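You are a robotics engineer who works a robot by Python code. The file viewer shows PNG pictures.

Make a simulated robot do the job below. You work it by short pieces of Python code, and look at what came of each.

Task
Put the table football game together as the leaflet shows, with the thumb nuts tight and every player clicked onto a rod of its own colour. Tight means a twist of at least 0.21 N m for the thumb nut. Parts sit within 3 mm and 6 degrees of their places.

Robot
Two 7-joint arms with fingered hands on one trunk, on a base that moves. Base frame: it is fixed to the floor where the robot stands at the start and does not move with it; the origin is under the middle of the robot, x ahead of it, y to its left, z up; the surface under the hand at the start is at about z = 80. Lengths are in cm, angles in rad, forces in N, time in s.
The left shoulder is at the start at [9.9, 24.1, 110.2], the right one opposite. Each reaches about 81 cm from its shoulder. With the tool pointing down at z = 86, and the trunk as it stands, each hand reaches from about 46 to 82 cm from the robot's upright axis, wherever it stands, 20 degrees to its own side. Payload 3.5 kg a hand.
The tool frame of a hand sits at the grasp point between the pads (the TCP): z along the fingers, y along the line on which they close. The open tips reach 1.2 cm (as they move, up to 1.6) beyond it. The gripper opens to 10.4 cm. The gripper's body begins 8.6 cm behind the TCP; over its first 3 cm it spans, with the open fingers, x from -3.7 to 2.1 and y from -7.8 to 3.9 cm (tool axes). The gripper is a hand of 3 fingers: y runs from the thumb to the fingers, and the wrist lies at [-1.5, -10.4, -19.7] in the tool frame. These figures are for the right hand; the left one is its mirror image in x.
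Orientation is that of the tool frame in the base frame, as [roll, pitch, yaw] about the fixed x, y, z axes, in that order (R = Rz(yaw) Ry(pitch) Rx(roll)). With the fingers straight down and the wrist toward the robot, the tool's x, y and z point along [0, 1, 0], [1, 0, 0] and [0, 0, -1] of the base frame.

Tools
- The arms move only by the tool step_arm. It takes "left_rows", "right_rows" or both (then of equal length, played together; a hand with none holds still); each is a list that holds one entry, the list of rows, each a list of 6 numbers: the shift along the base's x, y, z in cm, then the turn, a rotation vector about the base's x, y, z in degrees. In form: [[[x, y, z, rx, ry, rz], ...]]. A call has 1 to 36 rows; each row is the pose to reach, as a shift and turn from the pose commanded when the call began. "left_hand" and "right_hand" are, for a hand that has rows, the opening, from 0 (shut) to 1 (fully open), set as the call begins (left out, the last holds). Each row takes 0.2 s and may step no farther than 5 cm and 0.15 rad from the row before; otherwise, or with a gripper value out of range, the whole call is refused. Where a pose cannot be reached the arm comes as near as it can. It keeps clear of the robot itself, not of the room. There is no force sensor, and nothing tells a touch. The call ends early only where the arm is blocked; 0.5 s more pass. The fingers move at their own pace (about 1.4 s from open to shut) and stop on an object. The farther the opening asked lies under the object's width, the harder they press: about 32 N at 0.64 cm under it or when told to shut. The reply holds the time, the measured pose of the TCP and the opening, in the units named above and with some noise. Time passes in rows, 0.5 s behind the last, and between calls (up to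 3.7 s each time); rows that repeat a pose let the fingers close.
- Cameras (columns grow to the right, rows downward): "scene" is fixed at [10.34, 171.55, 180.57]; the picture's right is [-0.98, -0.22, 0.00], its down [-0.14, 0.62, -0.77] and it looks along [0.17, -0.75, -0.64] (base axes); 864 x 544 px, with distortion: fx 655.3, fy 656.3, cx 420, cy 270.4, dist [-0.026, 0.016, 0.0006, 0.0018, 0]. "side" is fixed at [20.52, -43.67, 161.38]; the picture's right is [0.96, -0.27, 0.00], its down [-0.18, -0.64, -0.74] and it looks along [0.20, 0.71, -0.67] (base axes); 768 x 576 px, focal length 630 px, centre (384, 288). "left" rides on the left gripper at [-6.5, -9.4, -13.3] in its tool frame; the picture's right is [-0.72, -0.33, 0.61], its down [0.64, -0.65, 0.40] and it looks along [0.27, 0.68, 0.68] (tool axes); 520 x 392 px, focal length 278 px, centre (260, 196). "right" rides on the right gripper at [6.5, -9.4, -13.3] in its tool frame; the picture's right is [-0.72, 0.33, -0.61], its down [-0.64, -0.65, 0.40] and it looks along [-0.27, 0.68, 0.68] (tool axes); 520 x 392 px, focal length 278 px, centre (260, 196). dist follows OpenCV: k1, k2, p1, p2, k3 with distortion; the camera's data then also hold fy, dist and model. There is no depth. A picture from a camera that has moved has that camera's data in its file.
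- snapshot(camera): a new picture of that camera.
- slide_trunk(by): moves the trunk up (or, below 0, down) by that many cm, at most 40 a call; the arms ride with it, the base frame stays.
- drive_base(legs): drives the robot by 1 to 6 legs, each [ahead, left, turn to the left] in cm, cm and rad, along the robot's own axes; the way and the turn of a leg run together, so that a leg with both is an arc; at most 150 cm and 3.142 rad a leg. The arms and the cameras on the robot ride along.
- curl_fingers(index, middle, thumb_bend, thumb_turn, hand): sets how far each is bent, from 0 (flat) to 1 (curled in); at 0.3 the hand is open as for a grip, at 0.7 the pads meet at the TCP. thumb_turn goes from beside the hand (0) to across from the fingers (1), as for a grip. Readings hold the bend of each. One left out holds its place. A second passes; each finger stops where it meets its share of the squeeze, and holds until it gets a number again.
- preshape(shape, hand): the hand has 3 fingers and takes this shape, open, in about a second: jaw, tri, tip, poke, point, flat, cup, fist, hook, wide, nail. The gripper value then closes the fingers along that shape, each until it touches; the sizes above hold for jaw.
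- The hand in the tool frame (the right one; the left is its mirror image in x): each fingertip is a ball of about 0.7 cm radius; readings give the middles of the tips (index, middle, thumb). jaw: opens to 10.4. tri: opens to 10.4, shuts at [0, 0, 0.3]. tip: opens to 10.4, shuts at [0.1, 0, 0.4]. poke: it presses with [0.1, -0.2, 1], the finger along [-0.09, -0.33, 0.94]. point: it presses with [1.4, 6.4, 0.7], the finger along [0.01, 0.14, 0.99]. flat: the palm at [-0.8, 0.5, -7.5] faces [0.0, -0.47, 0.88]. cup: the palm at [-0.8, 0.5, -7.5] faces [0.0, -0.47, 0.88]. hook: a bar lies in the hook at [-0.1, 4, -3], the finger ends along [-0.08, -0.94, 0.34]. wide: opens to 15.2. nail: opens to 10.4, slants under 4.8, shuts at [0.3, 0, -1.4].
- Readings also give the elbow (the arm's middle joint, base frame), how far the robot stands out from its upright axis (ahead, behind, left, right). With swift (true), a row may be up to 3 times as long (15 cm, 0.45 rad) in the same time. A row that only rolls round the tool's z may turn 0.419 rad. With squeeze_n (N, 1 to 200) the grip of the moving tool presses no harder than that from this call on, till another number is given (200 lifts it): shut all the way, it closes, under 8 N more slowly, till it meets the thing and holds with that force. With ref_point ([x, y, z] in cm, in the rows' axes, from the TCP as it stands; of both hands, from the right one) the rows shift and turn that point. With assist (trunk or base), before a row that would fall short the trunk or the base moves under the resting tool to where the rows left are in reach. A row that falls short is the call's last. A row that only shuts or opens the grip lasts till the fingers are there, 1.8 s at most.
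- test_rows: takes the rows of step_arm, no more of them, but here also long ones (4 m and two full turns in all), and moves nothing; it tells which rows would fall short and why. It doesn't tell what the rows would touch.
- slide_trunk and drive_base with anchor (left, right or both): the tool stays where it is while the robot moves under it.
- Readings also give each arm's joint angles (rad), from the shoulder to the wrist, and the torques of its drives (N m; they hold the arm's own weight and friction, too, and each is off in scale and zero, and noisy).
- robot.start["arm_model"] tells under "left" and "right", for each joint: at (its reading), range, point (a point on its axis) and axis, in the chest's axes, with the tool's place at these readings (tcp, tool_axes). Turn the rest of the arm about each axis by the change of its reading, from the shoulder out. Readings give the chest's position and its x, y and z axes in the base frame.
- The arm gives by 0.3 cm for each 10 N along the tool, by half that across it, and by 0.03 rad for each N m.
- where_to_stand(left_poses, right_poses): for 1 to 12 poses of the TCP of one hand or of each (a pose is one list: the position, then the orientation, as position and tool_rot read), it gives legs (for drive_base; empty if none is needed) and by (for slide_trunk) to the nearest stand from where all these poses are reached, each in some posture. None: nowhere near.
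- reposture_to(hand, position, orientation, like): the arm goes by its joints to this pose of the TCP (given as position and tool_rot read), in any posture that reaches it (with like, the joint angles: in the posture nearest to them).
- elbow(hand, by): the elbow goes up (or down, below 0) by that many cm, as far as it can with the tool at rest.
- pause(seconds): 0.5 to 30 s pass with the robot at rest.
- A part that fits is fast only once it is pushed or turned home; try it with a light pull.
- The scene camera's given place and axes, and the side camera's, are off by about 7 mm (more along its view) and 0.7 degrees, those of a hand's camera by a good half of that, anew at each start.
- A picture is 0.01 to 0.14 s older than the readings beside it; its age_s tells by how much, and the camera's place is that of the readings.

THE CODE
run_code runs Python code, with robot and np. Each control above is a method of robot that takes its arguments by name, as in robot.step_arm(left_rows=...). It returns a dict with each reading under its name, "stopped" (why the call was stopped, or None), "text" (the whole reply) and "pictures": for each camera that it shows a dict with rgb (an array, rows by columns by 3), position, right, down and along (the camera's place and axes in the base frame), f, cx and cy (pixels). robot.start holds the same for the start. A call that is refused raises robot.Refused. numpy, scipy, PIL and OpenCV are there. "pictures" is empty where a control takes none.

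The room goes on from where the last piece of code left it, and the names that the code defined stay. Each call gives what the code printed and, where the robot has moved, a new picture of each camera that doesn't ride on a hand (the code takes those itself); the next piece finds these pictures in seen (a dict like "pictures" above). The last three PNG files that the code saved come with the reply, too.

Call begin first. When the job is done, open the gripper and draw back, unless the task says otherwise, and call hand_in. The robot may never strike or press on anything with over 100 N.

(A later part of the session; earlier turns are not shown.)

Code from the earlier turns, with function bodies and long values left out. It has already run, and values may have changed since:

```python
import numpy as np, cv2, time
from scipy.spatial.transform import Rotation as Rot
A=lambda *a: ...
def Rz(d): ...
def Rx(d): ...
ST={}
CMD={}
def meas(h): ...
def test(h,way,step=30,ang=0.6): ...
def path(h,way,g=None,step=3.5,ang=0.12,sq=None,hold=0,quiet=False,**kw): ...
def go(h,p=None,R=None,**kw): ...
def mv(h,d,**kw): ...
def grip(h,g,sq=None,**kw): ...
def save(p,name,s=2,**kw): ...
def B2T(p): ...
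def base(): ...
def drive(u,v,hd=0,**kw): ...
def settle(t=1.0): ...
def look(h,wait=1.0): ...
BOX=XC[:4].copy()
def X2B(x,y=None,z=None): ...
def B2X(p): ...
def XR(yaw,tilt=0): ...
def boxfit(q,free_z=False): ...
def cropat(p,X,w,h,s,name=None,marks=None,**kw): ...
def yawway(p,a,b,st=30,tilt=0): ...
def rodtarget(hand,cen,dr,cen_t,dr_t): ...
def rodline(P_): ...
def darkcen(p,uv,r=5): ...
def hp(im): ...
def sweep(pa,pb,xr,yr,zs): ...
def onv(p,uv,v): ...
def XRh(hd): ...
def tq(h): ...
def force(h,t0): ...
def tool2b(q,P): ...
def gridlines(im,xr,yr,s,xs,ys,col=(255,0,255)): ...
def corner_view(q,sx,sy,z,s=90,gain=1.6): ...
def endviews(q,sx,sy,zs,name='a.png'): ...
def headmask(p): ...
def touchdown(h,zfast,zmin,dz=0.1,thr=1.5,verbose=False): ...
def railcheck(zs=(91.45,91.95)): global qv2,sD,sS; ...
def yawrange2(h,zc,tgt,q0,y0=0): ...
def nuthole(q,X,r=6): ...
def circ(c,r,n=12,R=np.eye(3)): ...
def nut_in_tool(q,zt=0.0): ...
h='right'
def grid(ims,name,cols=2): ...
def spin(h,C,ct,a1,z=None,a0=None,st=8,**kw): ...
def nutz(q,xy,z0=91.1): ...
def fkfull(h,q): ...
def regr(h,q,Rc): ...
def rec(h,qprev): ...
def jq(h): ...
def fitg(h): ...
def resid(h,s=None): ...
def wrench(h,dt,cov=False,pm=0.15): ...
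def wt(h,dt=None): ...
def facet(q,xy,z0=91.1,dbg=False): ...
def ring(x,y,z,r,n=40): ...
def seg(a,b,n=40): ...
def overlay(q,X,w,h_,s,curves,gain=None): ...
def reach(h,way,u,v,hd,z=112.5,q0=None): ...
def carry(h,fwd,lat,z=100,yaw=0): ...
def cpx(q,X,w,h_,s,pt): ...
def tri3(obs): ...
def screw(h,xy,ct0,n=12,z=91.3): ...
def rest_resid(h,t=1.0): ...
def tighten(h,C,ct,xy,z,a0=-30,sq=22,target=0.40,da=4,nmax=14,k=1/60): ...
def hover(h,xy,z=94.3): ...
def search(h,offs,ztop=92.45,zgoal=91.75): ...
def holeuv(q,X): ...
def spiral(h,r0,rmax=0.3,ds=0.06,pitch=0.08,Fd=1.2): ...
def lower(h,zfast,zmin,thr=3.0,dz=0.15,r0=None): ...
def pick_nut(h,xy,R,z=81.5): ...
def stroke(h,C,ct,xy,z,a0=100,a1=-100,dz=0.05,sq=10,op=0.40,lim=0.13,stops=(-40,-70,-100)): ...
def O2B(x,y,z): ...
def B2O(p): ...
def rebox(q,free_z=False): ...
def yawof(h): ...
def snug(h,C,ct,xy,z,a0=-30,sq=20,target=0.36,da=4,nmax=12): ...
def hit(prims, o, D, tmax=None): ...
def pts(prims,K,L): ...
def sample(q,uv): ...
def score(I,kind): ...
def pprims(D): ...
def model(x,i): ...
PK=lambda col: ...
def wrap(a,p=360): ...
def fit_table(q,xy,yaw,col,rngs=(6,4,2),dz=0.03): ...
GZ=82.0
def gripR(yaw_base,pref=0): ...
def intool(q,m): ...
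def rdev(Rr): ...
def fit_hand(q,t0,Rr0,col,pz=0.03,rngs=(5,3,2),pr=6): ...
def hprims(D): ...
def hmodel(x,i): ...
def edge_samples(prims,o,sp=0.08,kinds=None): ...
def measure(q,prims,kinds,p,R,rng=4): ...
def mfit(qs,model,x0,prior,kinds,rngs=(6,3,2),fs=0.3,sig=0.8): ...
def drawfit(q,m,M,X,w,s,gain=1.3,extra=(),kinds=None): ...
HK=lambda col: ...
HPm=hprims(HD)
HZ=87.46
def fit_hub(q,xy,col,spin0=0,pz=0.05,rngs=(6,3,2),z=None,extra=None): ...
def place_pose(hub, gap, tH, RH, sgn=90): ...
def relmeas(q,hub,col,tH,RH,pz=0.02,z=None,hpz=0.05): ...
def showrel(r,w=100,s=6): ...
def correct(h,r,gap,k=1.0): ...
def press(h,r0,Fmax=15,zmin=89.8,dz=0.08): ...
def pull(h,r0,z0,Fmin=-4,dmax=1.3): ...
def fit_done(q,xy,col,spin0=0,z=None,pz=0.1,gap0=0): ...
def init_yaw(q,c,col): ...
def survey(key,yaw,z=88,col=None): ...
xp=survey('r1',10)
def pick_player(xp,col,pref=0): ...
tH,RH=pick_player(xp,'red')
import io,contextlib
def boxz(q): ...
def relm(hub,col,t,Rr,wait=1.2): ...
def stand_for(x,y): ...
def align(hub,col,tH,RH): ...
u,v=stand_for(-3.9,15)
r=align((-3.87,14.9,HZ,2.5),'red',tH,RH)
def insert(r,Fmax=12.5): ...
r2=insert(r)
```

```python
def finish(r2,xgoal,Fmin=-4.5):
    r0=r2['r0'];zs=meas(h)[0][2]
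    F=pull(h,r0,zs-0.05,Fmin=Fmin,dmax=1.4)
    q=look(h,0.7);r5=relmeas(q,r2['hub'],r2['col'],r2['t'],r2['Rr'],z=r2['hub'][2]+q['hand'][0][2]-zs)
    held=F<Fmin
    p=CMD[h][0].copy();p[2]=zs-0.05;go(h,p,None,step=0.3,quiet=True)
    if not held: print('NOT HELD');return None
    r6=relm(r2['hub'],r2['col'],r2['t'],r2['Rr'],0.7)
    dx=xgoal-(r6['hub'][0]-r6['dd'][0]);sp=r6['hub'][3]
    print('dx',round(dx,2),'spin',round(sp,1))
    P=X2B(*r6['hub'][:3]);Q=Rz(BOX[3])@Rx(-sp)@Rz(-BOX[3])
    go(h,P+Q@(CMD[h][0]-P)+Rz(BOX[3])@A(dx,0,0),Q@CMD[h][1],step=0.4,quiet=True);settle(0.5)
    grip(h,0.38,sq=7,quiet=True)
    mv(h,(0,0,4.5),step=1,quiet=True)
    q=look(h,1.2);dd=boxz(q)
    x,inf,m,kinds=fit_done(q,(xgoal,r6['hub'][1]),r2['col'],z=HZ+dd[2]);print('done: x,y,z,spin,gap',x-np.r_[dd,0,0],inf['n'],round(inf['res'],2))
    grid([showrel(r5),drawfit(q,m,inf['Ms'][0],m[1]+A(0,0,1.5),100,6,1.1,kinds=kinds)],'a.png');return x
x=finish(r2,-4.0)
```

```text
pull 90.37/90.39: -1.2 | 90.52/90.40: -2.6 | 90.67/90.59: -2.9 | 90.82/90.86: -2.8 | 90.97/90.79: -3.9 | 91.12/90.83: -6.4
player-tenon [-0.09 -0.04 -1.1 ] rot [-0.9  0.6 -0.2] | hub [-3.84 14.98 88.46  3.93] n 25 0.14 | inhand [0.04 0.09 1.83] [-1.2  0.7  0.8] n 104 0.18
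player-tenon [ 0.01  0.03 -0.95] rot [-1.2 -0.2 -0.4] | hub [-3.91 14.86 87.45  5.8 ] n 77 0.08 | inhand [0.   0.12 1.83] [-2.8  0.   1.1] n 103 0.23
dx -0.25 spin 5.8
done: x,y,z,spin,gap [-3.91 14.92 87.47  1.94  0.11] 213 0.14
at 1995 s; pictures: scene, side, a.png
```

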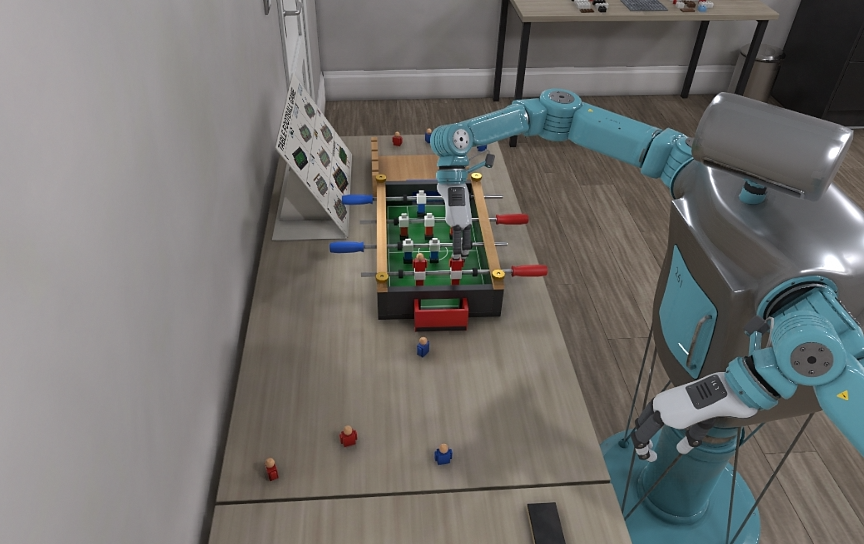

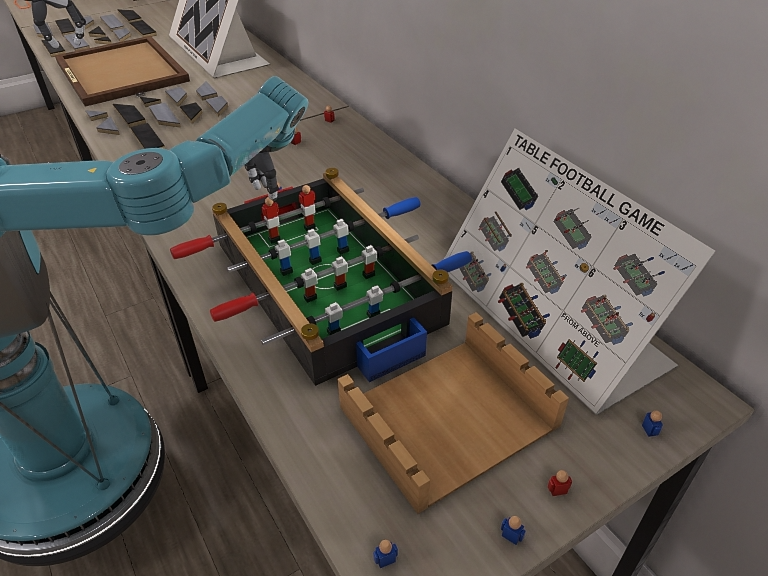

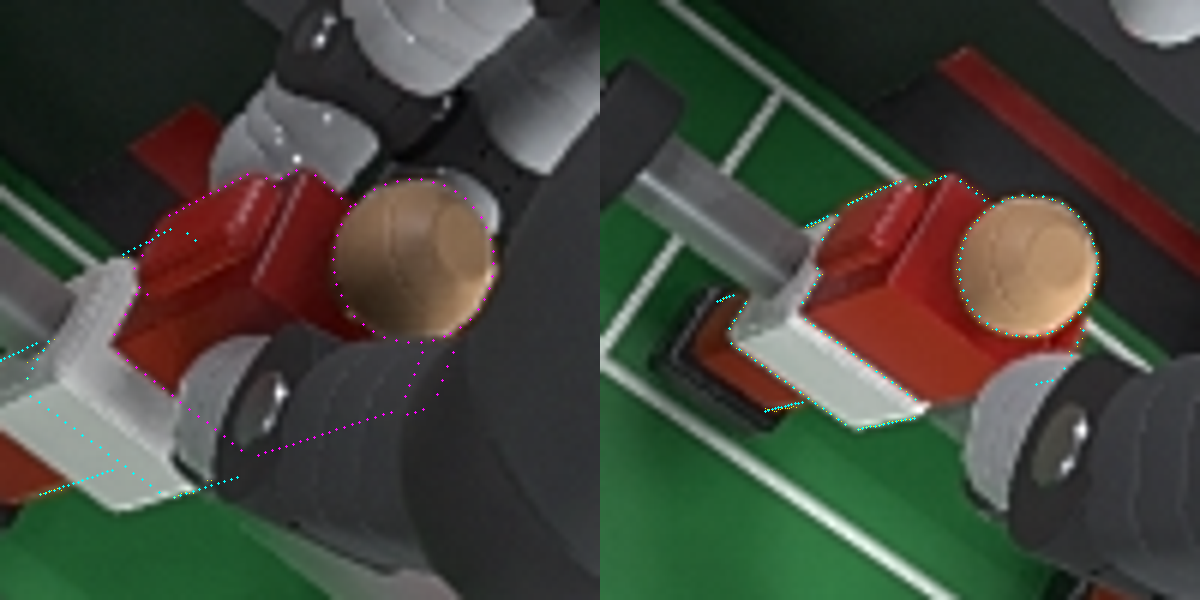

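```python
def regrip(xy,col,spin0=0):
    q=look(h,0.7);dd=boxz(q);x,inf,m,kinds=fit_done(q,xy,col,spin0,z=HZ+dd[2])
    P=m[1]+m[2]@A(0,0,1.2);R=m[2]@Rz(-BOX[3])@XR(90)
    pm,Rm=q['hand'];p=P-R@A(0,0.05,1.85)
    dR=R@Rm.T;pc=CMD[h][0]+(p-pm)
    go(h,A(pc[0],pc[1],CMD[h][0][2]),dR@CMD[h][1],quiet=True,g=0.38);go(h,pc,None,step=1,quiet=True)
    r0=rest_resid(h,1.0)
    q=look(h,0);x,inf,m,kinds=fit_done(q,x[:2],col,x[3],z=HZ+boxz(q)[2]);P=m[1]+m[2]@A(0,0,1.2);t=q['hand'][1].T@(P-q['hand'][0]);print('before closing',t,x)
    mv(h,R@A(t[0],t[1]-0.05,0),quiet=True)
    grip(h,0,sq=7,hold=3,quiet=True);grip(h,0,sq=12,hold=1,quiet=True)
    Rr=q['hand'][1].T@m[2]
    r=relm(x[:4],col,A(0,0.05,t[2]),Rr,0.7);r['r0']=r0;return r
def lifttest(r,n=3,dz=0.12):
    r0=r['r0'];za=CMD[h][0][2];out=[]
    for i in range(n):
        mv(h,(0,0,dz),quiet=True);settle(0.5);F=wrench(h,resid(h)-r0)[:3];out.append(f"{CMD[h][0][2]:.2f}/{meas(h)[0][2]:.2f}: {F[2]:.1f}")
        if F[2]<-3.3: break
    print('lift',' | '.join(out));q=look(h,0)
    p=CMD[h][0].copy();p[2]=za;go(h,p,None,quiet=True);return q,F[2]
r=regrip((-4,14.92),'red',2)
ql_,F=lifttest(r,4)
grid([showrel(r),cropat(ql_,r['mh'][1]+A(0,0,2.9),100,100,6)],'a.png')
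```

```text
before closing [0.01 0.09 1.93] [-4.08 14.92 87.38  2.02  0.06]
player-tenon [ 0.01  0.02 -0.91] rot [ 0.2 -0.3 -1. ] | hub [-4.09 14.88 87.44  6.92] n 74 0.09 | inhand [-0.01 -0.06  1.92] [-5.2 -0.2  0.9] n 99 0.2
lift 90.57/90.45: -1.8 | 90.69/90.77: -1.1 | 90.81/90.81: -1.8 | 90.93/90.98: -1.8
at 2008 s; pictures: scene, side, a.png
```

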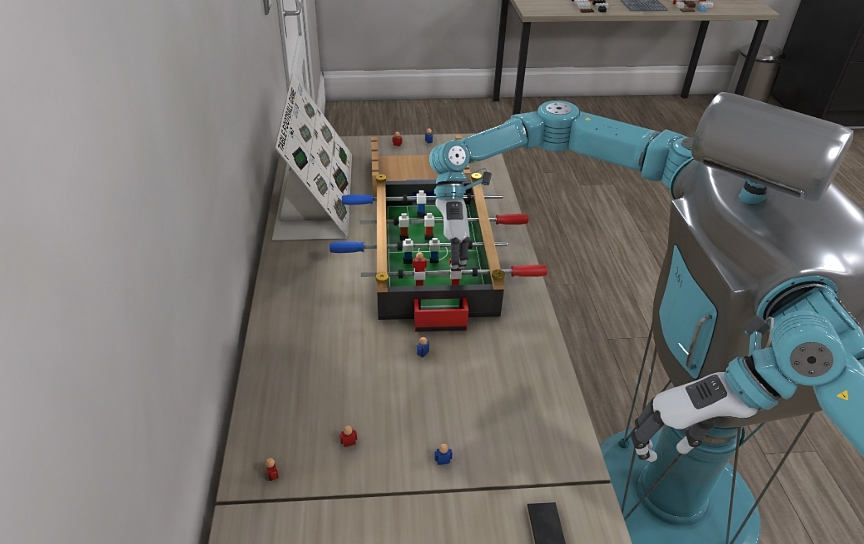

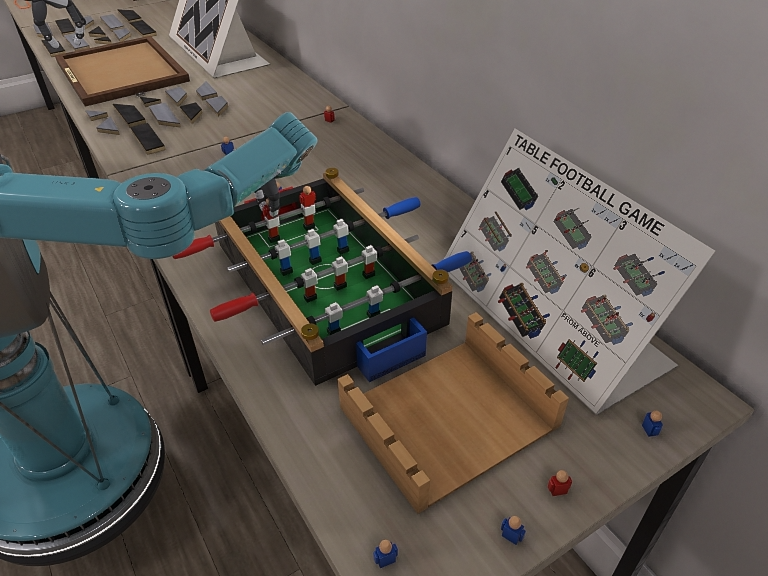

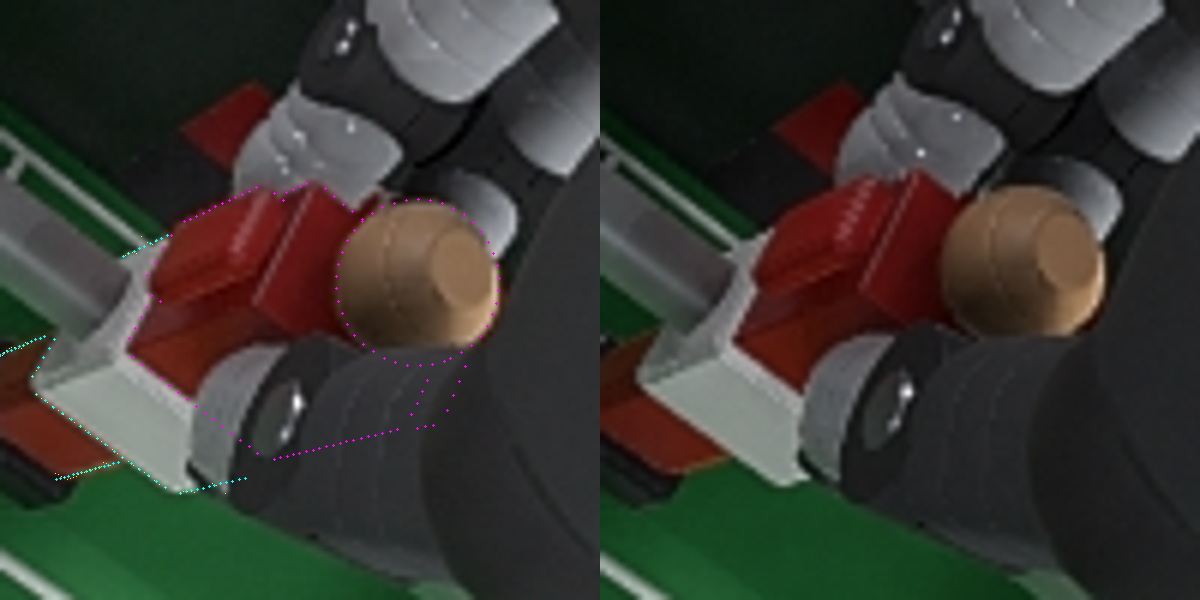

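```python
mv(h,Rz(BOX[3])@A(0,0.25,0),quiet=True)
grip(h,0,sq=22,hold=1,quiet=True)
def seam(q,hub,col,z=None):
    x,inf,m,kinds=fit_done(q,hub[:2],col,hub[3],z=hub[2] if z is None else z,pz=0.15,gap0=0.05);return x,inf,m,kinds
r0=r['r0'];hub=r['hub'].copy();hub[3]=2;SQ=[]
for i in range(14):
    q=look(h,0.5);F=wrench(h,resid(h)-r0)[:3]@Rz(BOX[3]);x,inf,m,kinds=seam(q,hub,'red');hub=x[:4];SQ.append((q,x,inf,m,kinds))
    print(round(CMD[h][0][2],2),round(q['hand'][0][2],2),F.round(1),x,inf['n'],round(inf['res'],2),ST[h+'_gripper_width'])
    if F[2]>27 or np.hypot(F[0],F[1])>6 or abs(x[3])>8: break
    mv(h,(0,0,-0.18),quiet=True)
p=CMD[h][0].copy();p[2]=q['hand'][0][2]+0.05;go(h,p,None,step=0.4,quiet=True)
q=look(h,0.7);x,inf,m,kinds=seam(q,hub,'red');print('unloaded',x,wrench(h,resid(h)-r0)[:3]);SQ.append((q,x,inf,m,kinds))
grid([drawfit(a[0],a[3],None,a[3][1]+A(0,0,2),80,6,1.1,kinds=a[4]) for a in (SQ[0],SQ[-2],SQ[-1])],'a.png',3)
```

```text
90.45 90.54 [-0.8  0.4  0.5] [-3.98 15.07 87.35  3.84  0.05] 189 0.18 0.84
90.27 90.45 [-0.4 -0.4  3.5] [-3.91 15.1  87.27  3.96  0.05] 182 0.18 0.84
90.09 90.36 [ 0.5 -0.9  5.7] [-3.99 15.03 87.17  3.58  0.03] 175 0.15 0.84
89.91 90.35 [-1.1 -1.2  7.1] [-3.97 15.05 87.13  3.41  0.05] 181 0.16 0.84
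89.73 90.33 [-1.8 -1.6 10.5] [-3.99 15.04 87.15  3.32  0.06] 184 0.17 0.84
89.55 90.35 [-1.9 -1.1 13.6] [-3.96 15.02 87.16  3.56  0.05] 188 0.16 0.85
89.37 90.35 [-3.6 -3.  16.9] [-3.97 15.12 87.2   3.51  0.07] 193 0.15 0.86
89.19 90.31 [-2.8 -2.6 18.5] [-3.98 15.1  87.2   3.73  0.05] 187 0.18 0.86
89.01 90.29 [-3.  -2.5 21.2] [-3.87 15.12 87.19  3.56  0.06] 188 0.18 0.88
88.83 90.25 [-3.5 -2.9 23. ] [-3.86 15.14 87.17  3.29  0.05] 187 0.16 0.89
88.65 90.28 [-3.4 -1.4 24.6] [-3.98 15.12 87.2   3.14  0.08] 191 0.19 0.95
88.47 90.03 [-3.5 -1.9 27.2] [-3.91 15.1  87.09  3.22  0.05] 189 0.18 0.94
unloaded [-3.95 15.07 87.13  4.02  0.07] [-0.44  1.26  3.28]
at 2022 s; pictures: scene, side, a.png
```

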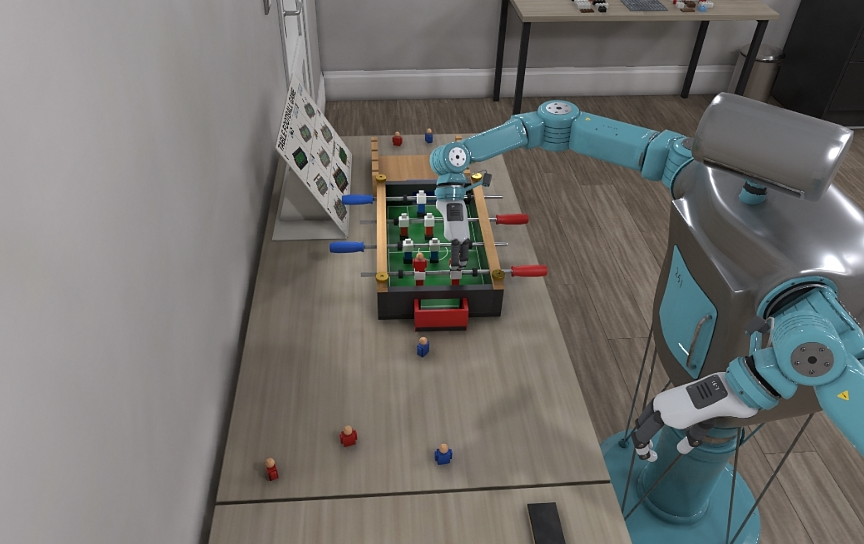

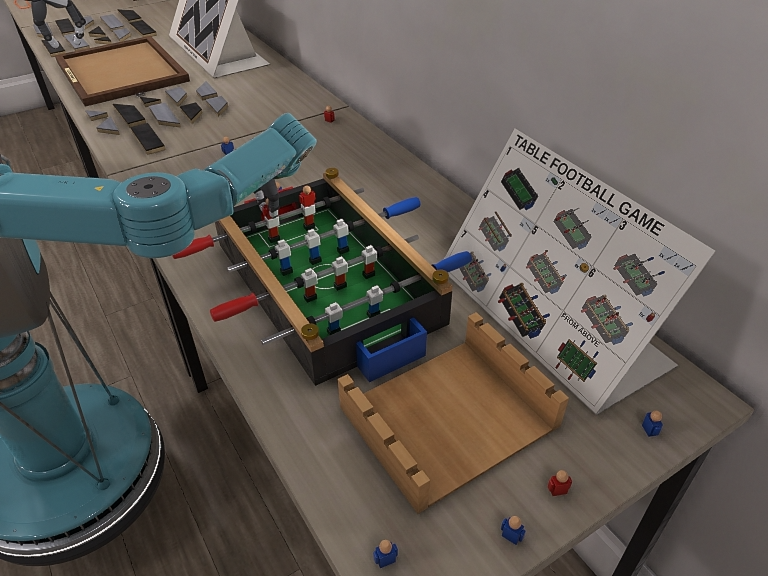

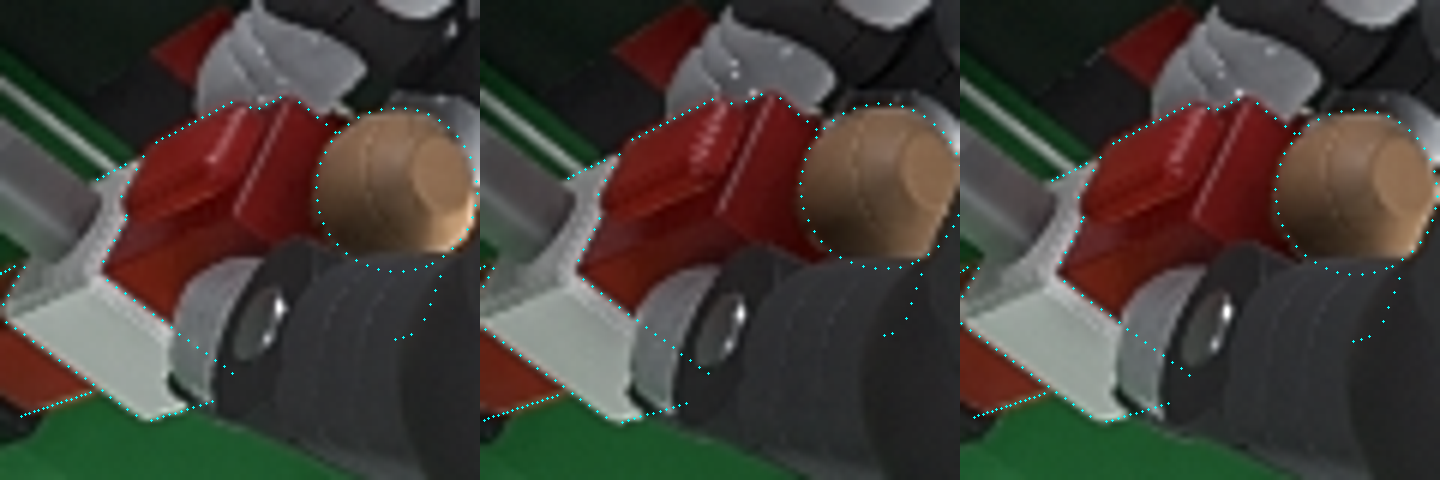

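```python
def check_release(r,xgoal,col,hub=None,Fp=9):
    r0=r['r0'];hub=(r['hub'] if hub is None else hub).copy()
    grip(h,0,sq=12,quiet=True)
    # unload
    for i in range(6):
        F=wrench(h,resid(h)-r0)[:3]
        if F[2]<1.5: break
        mv(h,(0,0,min(0.6,F[2]/18)),quiet=True);settle(0.5)
    za=CMD[h][0][2];q=look(h,0);x0,_,_,_=seam(q,hub,col,HZ+boxz(q)[2]);zs=q['hand'][0][2];out=[]
    for i in range(10):
        mv(h,(0,0,0.14 if i<3 else 0.08),quiet=True);settle(0.5);F=wrench(h,resid(h)-r0)[:3];out.append(f"{meas(h)[0][2]-zs:.2f}: {F[2]:.1f}")
        if F[2]<-3.0 or meas(h)[0][2]-zs>0.6: break
    q=look(h,0);x1,inf1,m1,kinds=seam(q,x0,col,x0[2]+q['hand'][0][2]-zs);qp=q
    print('pull',' | '.join(out),' seam before',round(x0[4],2),'pulled',round(x1[4],2),inf1['n'],round(inf1['res'],2))
    p=CMD[h][0].copy();p[2]=za-0.15;go(h,p,None,step=0.3,quiet=True)
    press(h,r0,Fp,zmin=za-1.2,dz=0.2)
    p=CMD[h][0].copy();p[2]=za;go(h,p,None,step=0.3,quiet=True)
    x=x0
    for i in range(4):
        q=look(h,0.7);dd=boxz(q);x,inf,m,kinds=seam(q,x,col,HZ+dd[2]);dx=xgoal-(x[0]-dd[0]);sp=x[3]
        print('  dx',round(dx,2),'spin',round(sp,1),'seam',round(x[4],2))
        if (abs(dx)<0.1 and abs(sp)<1.5) or i==3: break
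        P=X2B(*x[:3]);Q=Rz(BOX[3])@Rx(-sp)@Rz(-BOX[3])
        go(h,P+Q@(CMD[h][0]-P)+Rz(BOX[3])@A(dx,0,0),Rot.from_rotvec(Rot.from_matrix(Q).as_rotvec()*0.5).as_matrix()@CMD[h][1],step=0.4,quiet=True);x[0]+=dx;x[3]=0
    grip(h,0.38,sq=7,quiet=True)
    mv(h,(0,0,4.5),step=1,quiet=True)
    q=look(h,1.2);dd=boxz(q)
    x,inf,m,kinds=fit_done(q,(xgoal,x[1]),col,z=HZ+dd[2]);print('done: x,y,z,spin,gap',x-np.r_[dd,0,0],inf['n'],round(inf['res'],2))
    grid([drawfit(qp,m1,None,m1[1]+A(0,0,1.5),100,6,1.1,kinds=kinds),drawfit(q,m,inf['Ms'][0],m[1]+A(0,0,1.5),100,6,1.1,kinds=kinds)],'a.png');return x
x=check_release(r,-4.0,'red',hub=x[:4])
```

```text
pull -0.01: -1.9 | 0.13: -1.9 | 0.34: -1.8 | 0.44: -2.5 | 0.64: -3.0  seam before 0.05 pulled 0.05 183 0.19
89.92/90.33: -0.6,0.2,5.3 | 89.72/90.23: -1.4,-0.6,8.5 | 89.52/90.20: -1.1,-1.7,10.8
  dx -0.08 spin 4.2 seam 0.03
  dx 0.02 spin 1.9 seam 0.05
  dx 0.03 spin 0.6 seam 0.04
done: x,y,z,spin,gap [-4.1  14.99 87.44  0.7   0.07] 206 0.16
at 2039 s; pictures: scene, side, a.png
```

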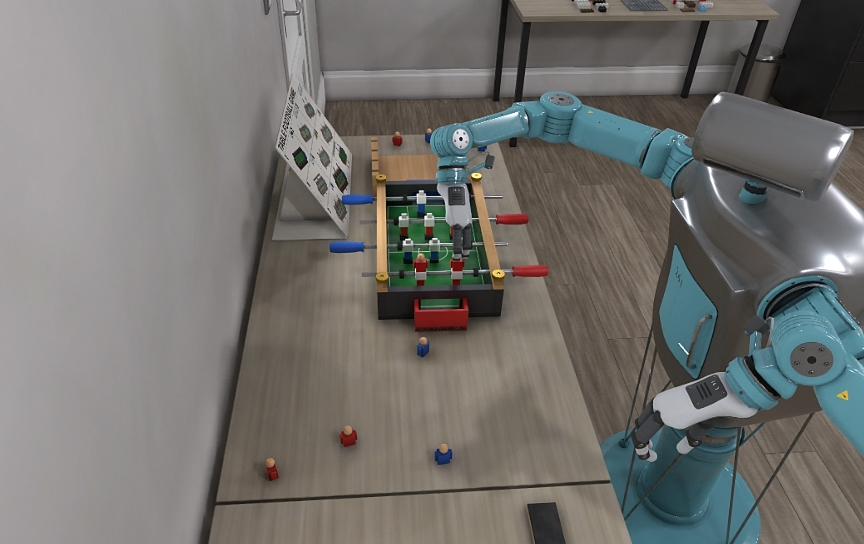

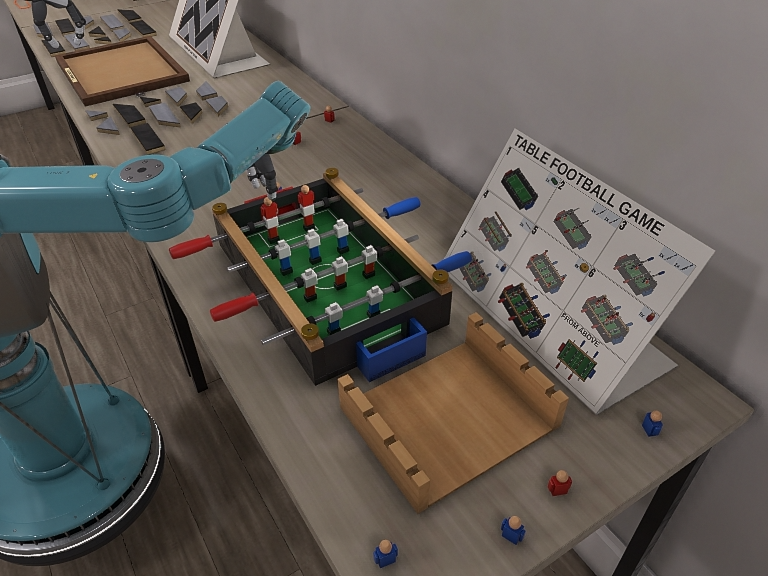

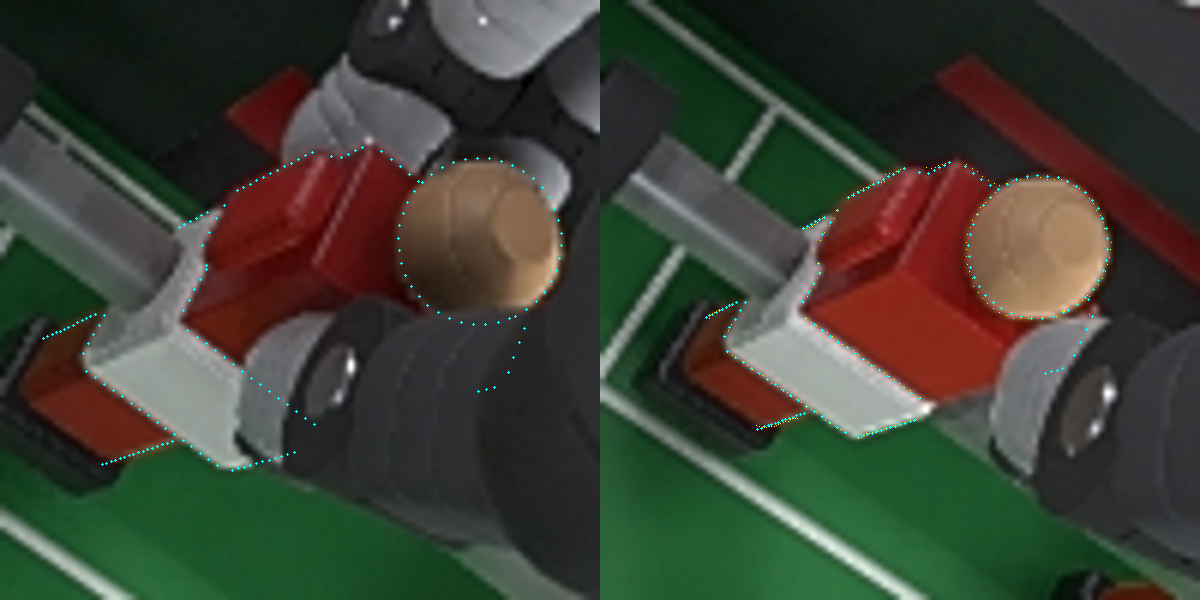

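```python
def leave(z=102):
    mv(h,(0,0,max(0.1,99-CMD[h][0][2])),quiet=True)
    p=CMD[h][0];path(h,yawway(p,yawof(h),10,25),quiet=True)
    carry(h,54,-21,z=z,yaw=0)
leave()
drive(-2.5,92,30)
xp=survey('r3',10)
```

```text
base (array([-1.89, 92.34]), np.float64(30.297130759753667)) None
r3 iou 0.81 [18.84 53.43] normal yaw (box) -73.6 -0.0015692700374492245 169 0.12
at 2052 s; pictures: scene, side, a.png
```

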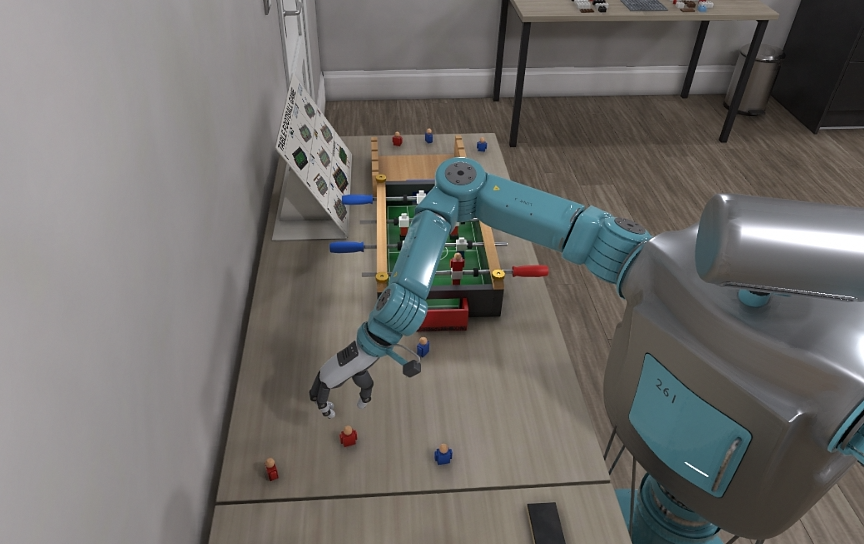

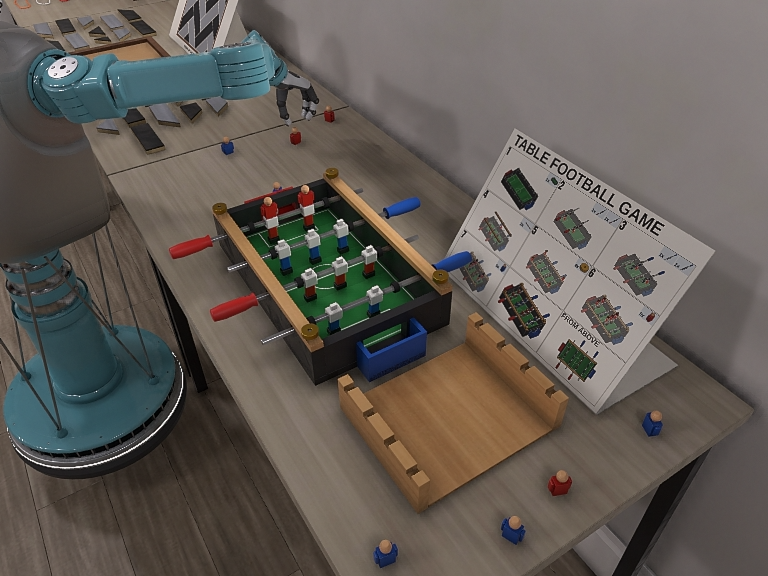

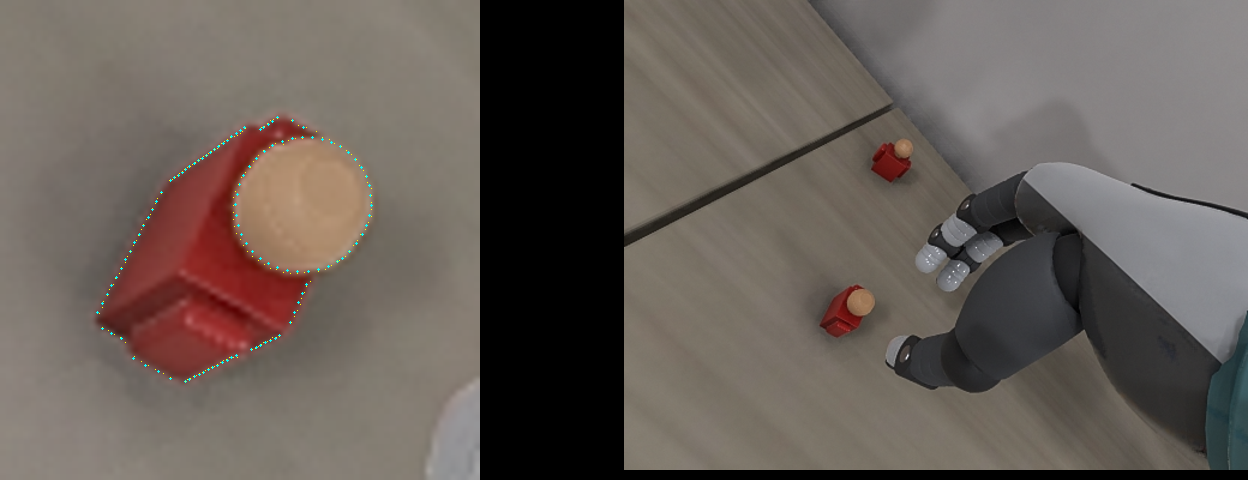

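```python
res=pick_player(xp,'red',pref=90)
if res: tH,RH=res
```

```text
yaw 106.5 open [0.   0.09 1.89] [-0.1 -0.2  0.4] dz -0.03 134 0.29
shut [-0.07 -0.16  1.89] [ 1.  -1.   7.2] 110 0.21 [ 0.75  1.19  0.42 -0.94  0.96  0.37  0.06 -1.53  0.31] 1.08 z 1.92
lift [-0.11 -0.17  1.89] [ 1.1 -1.4  7.1] 108 0.18 1.07
at 2065 s; pictures: scene, side, a.png
```

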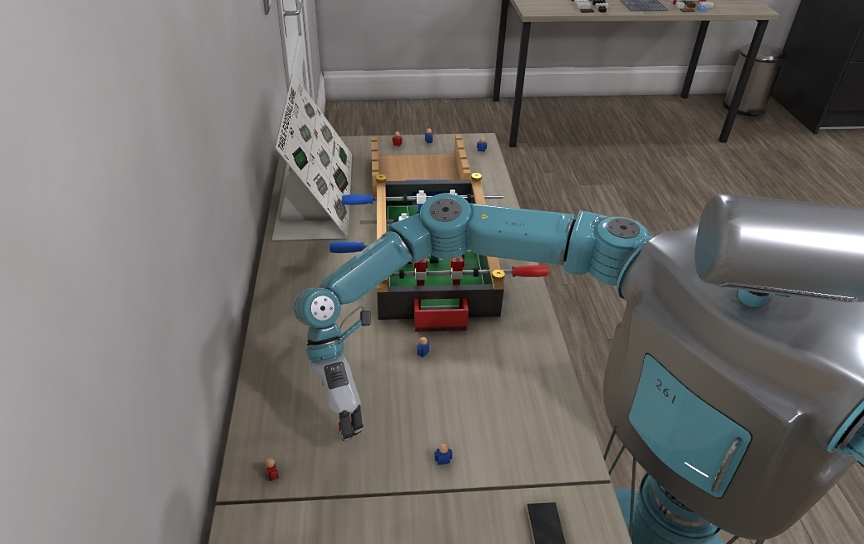

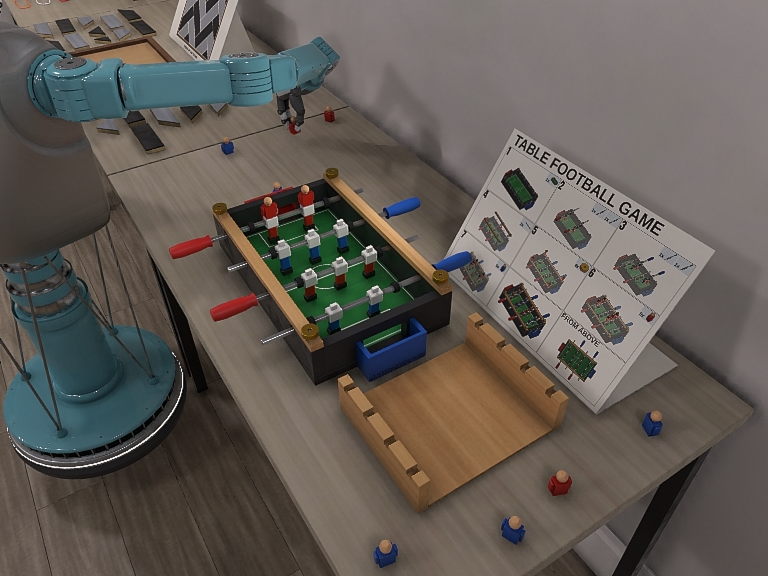

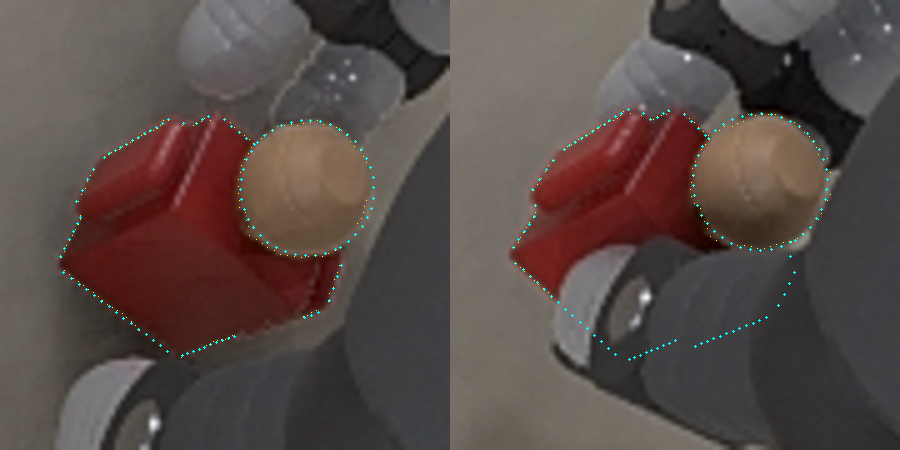

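```python
def to_hub(x,y,z=102):
    p=CMD[h][0].copy();p[2]=max(p[2],97);go(h,p,None,step=2,quiet=True)
    (u,v),hd=base();a=hd+16.8-BOX[3]
    if abs(yawof(h)-a)>40: path(h,yawway(p,yawof(h),a,25),quiet=True)
    carry(h,55,-21,z=z)
    u,v=stand_for(x,y);drive(min(u,-2.5),v,0)
to_hub(6,-5)
r=align((6.1,-5.05,HZ,0),'red',tH,RH)
```

```text
base (array([-4.78, 52.76]), np.float64(0.15955073587236512)) None
player-tenon [-0.48 -0.14  1.36] rot [ 3.  -0.2  0.3] | hub [ 6.64 -4.99 87.5  -1.27] n 44 0.09 | inhand [-0.04 -0.17  1.89] [-0.6 -1.6  6.5] n 104 0.19
Traceback (most recent call last):
  File "code175", line 8, in <module>
    r=align((6.1,-5.05,HZ,0),'red',tH,RH)
  File "code167", line 19, in align
    assert r['ih']['n']>50 and r['ip']['n']>50 and np.hypot(*r['e'][:2])<0.8
           ^^^^^^^^^^^^^^^^^^^^^^^^^^^^^^^^^^^^^^^^^^^^^^^^^^^^^^^^^^^^^^^^^
AssertionError
at 2082 s; pictures: scene, side
```

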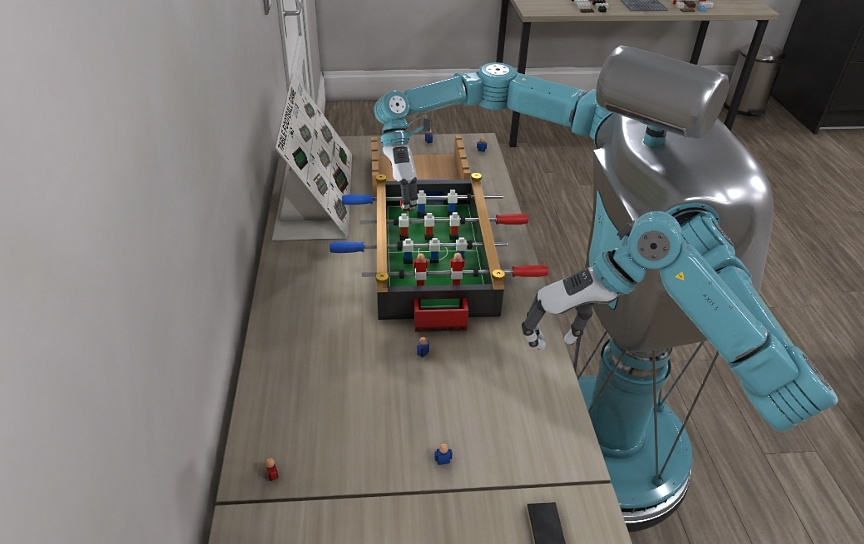

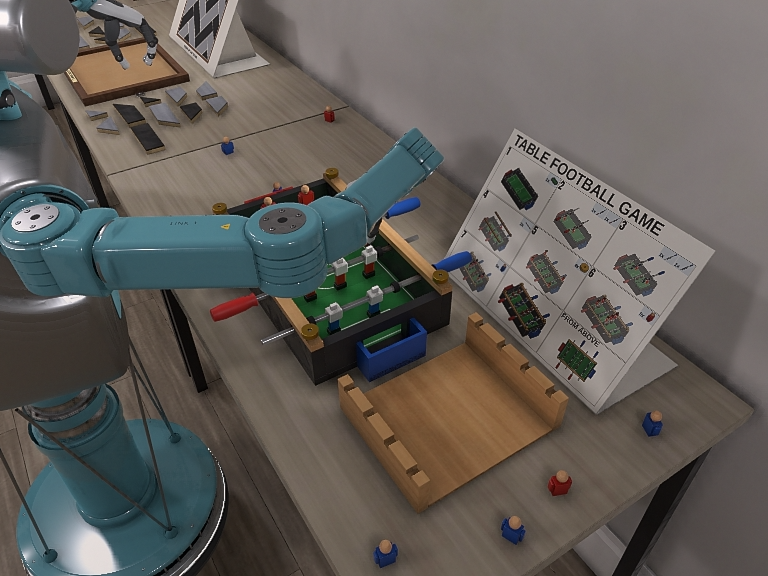

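```python
r=relm(A(6.64,-4.99,HZ,0),'red',tH,RH,0.5)
q=r['q'];print(r['dd'])
for xg in (0.6,-5.4):
    x,inf,m=fit_hub(q,(xg,-5),'red',z=HZ+r['dd'][2]);print(x,inf['n'],inf['res'])
grid([showrel(r),save(q,None,1.5)],'a.png')
```

```text
player-tenon [-0.66  0.35  1.33] rot [-3.8 -0.2  0.4] | hub [ 6.82 -5.08 87.52  5.55] n 83 0.11 | inhand [-0.04 -0.17  1.89] [-0.6 -1.6  6.5] n 101 0.18
[-0.08 -0.06  0.04]
[ 0.64 -4.97 87.52 -2.86] 117 0.17124140723649162
[-5.54 -5.   87.49  4.2 ] 131 0.2335399399744887
at 2082 s; pictures: scene, side, a.png
```

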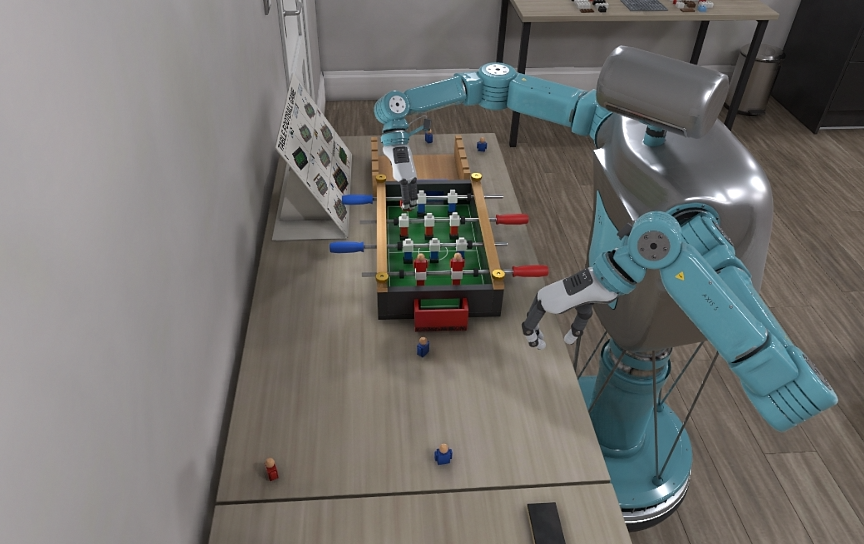

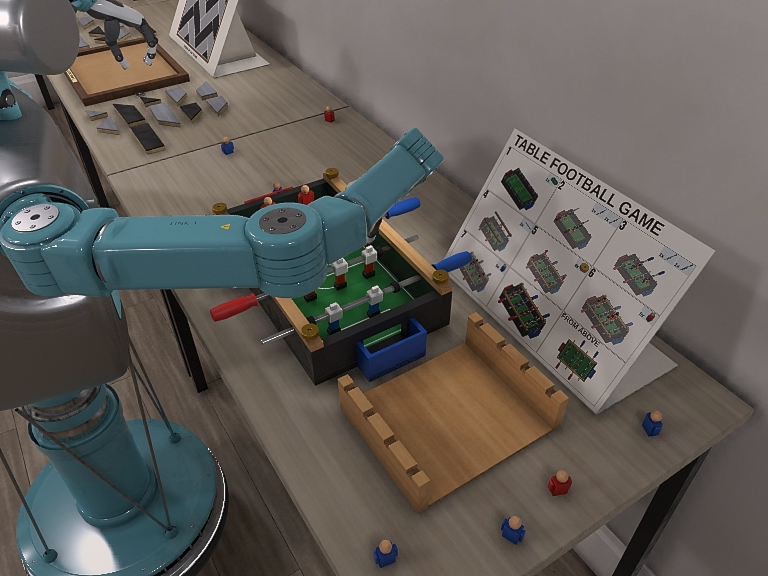

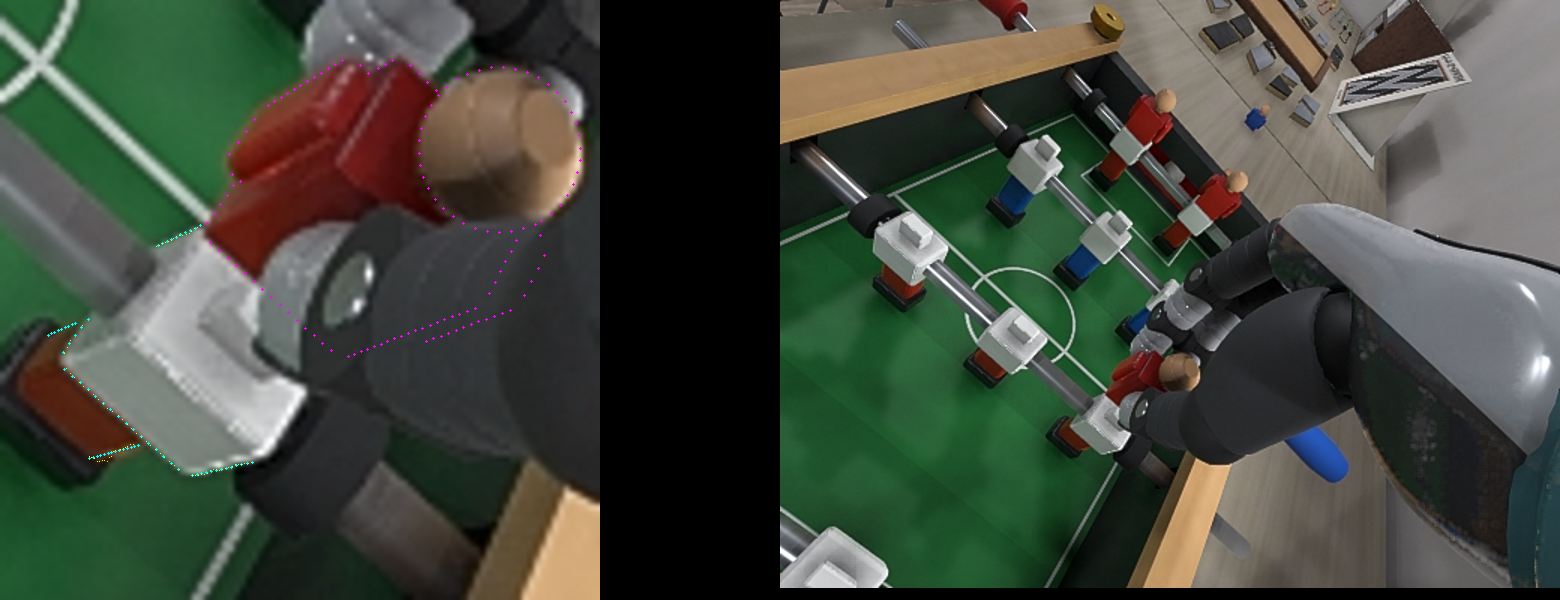

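```python
def fit_hub(q,xy,col,spin0=0,pz=0.05,rngs=(6,6,3,2),z=None,extra=None):
    pr=HPm+(extra or []);kinds=HK(col)+['rod']*len(extra or [])
    m=lambda x,i:(pr,X2B(x[0],x[1],x[2]),Rz(BOX[3])@Rx(x[3]))
    x,inf=mfit([q],m,[xy[0],xy[1],HZ if z is None else z,spin0],[1,0.3,pz,5],kinds,rngs)
    return x,inf,m(x,0)
def refine(r,col):
    rs=[r]
    for i in range(5):
        if not(r['ih']['n']>50 and r['ip']['n']>50 and np.hypot(*r['e'][:2])<0.9):
            print('BAD FIT');grid([showrel(r),save(r['q'],None,1.5)],'a.png');return None
        correct(h,r,0.45 if np.hypot(*r['e'][:2])<0.4 else 1.0);r=relm(r['hub'],col,r['t'],r['Rr']);rs.append(r)
        if np.hypot(*r['e'][:2])<0.07 and r['e'][2]<0.7 and np.abs(r['er']).max()<1.5: break
    grid([showrel(rs[0]),showrel(rs[-1])],'a.png');return r
def align(hub,col,tH,RH):
    hub=np.array(hub,float);p,R=place_pose(hub,1.3,tH,RH);p0=CMD[h][0]
    way=yawway(A(p[0],p[1],max(p0[2],99)),yawof(h),88,25)+[(p+A(0,0,1.5),R,2),(p,R,1)]
    tx=test(h,way+[(p-A(0,0,3),R)])
    if not tx.startswith('every'): print(tx);return None
    path(h,way,quiet=True)
    r=relm(hub,col,tH,RH)
    if r['ih']['n']<75: r=relm(r['hub'],col,r['t'],r['Rr'],0.5)
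    return refine(r,col)
r=refine(r,'red')
```

```text
player-tenon [-0.05  0.07  1.03] rot [-1.1  1.3  0.7] | hub [ 6.78 -4.97 87.39  5.73] n 90 0.13 | inhand [ 0.   -0.17  1.89] [-0.1 -0.4  6.2] n 105 0.15
player-tenon [-0.08  0.02  0.47] rot [ 0.1  0.1 -0.3] | hub [ 6.85 -5.03 87.55  5.79] n 94 0.14 | inhand [ 0.01 -0.19  1.89] [ 0.2 -0.4  6.4] n 107 0.15
player-tenon [0.03 0.03 0.46] rot [-0.1 -0.1 -0.8] | hub [ 6.79 -4.96 87.51  6.2 ] n 88 0.1 | inhand [ 0.   -0.2   1.88] [ 0.1 -0.5  6.8] n 105 0.17
at 2088 s; pictures: scene, side, a.png
```

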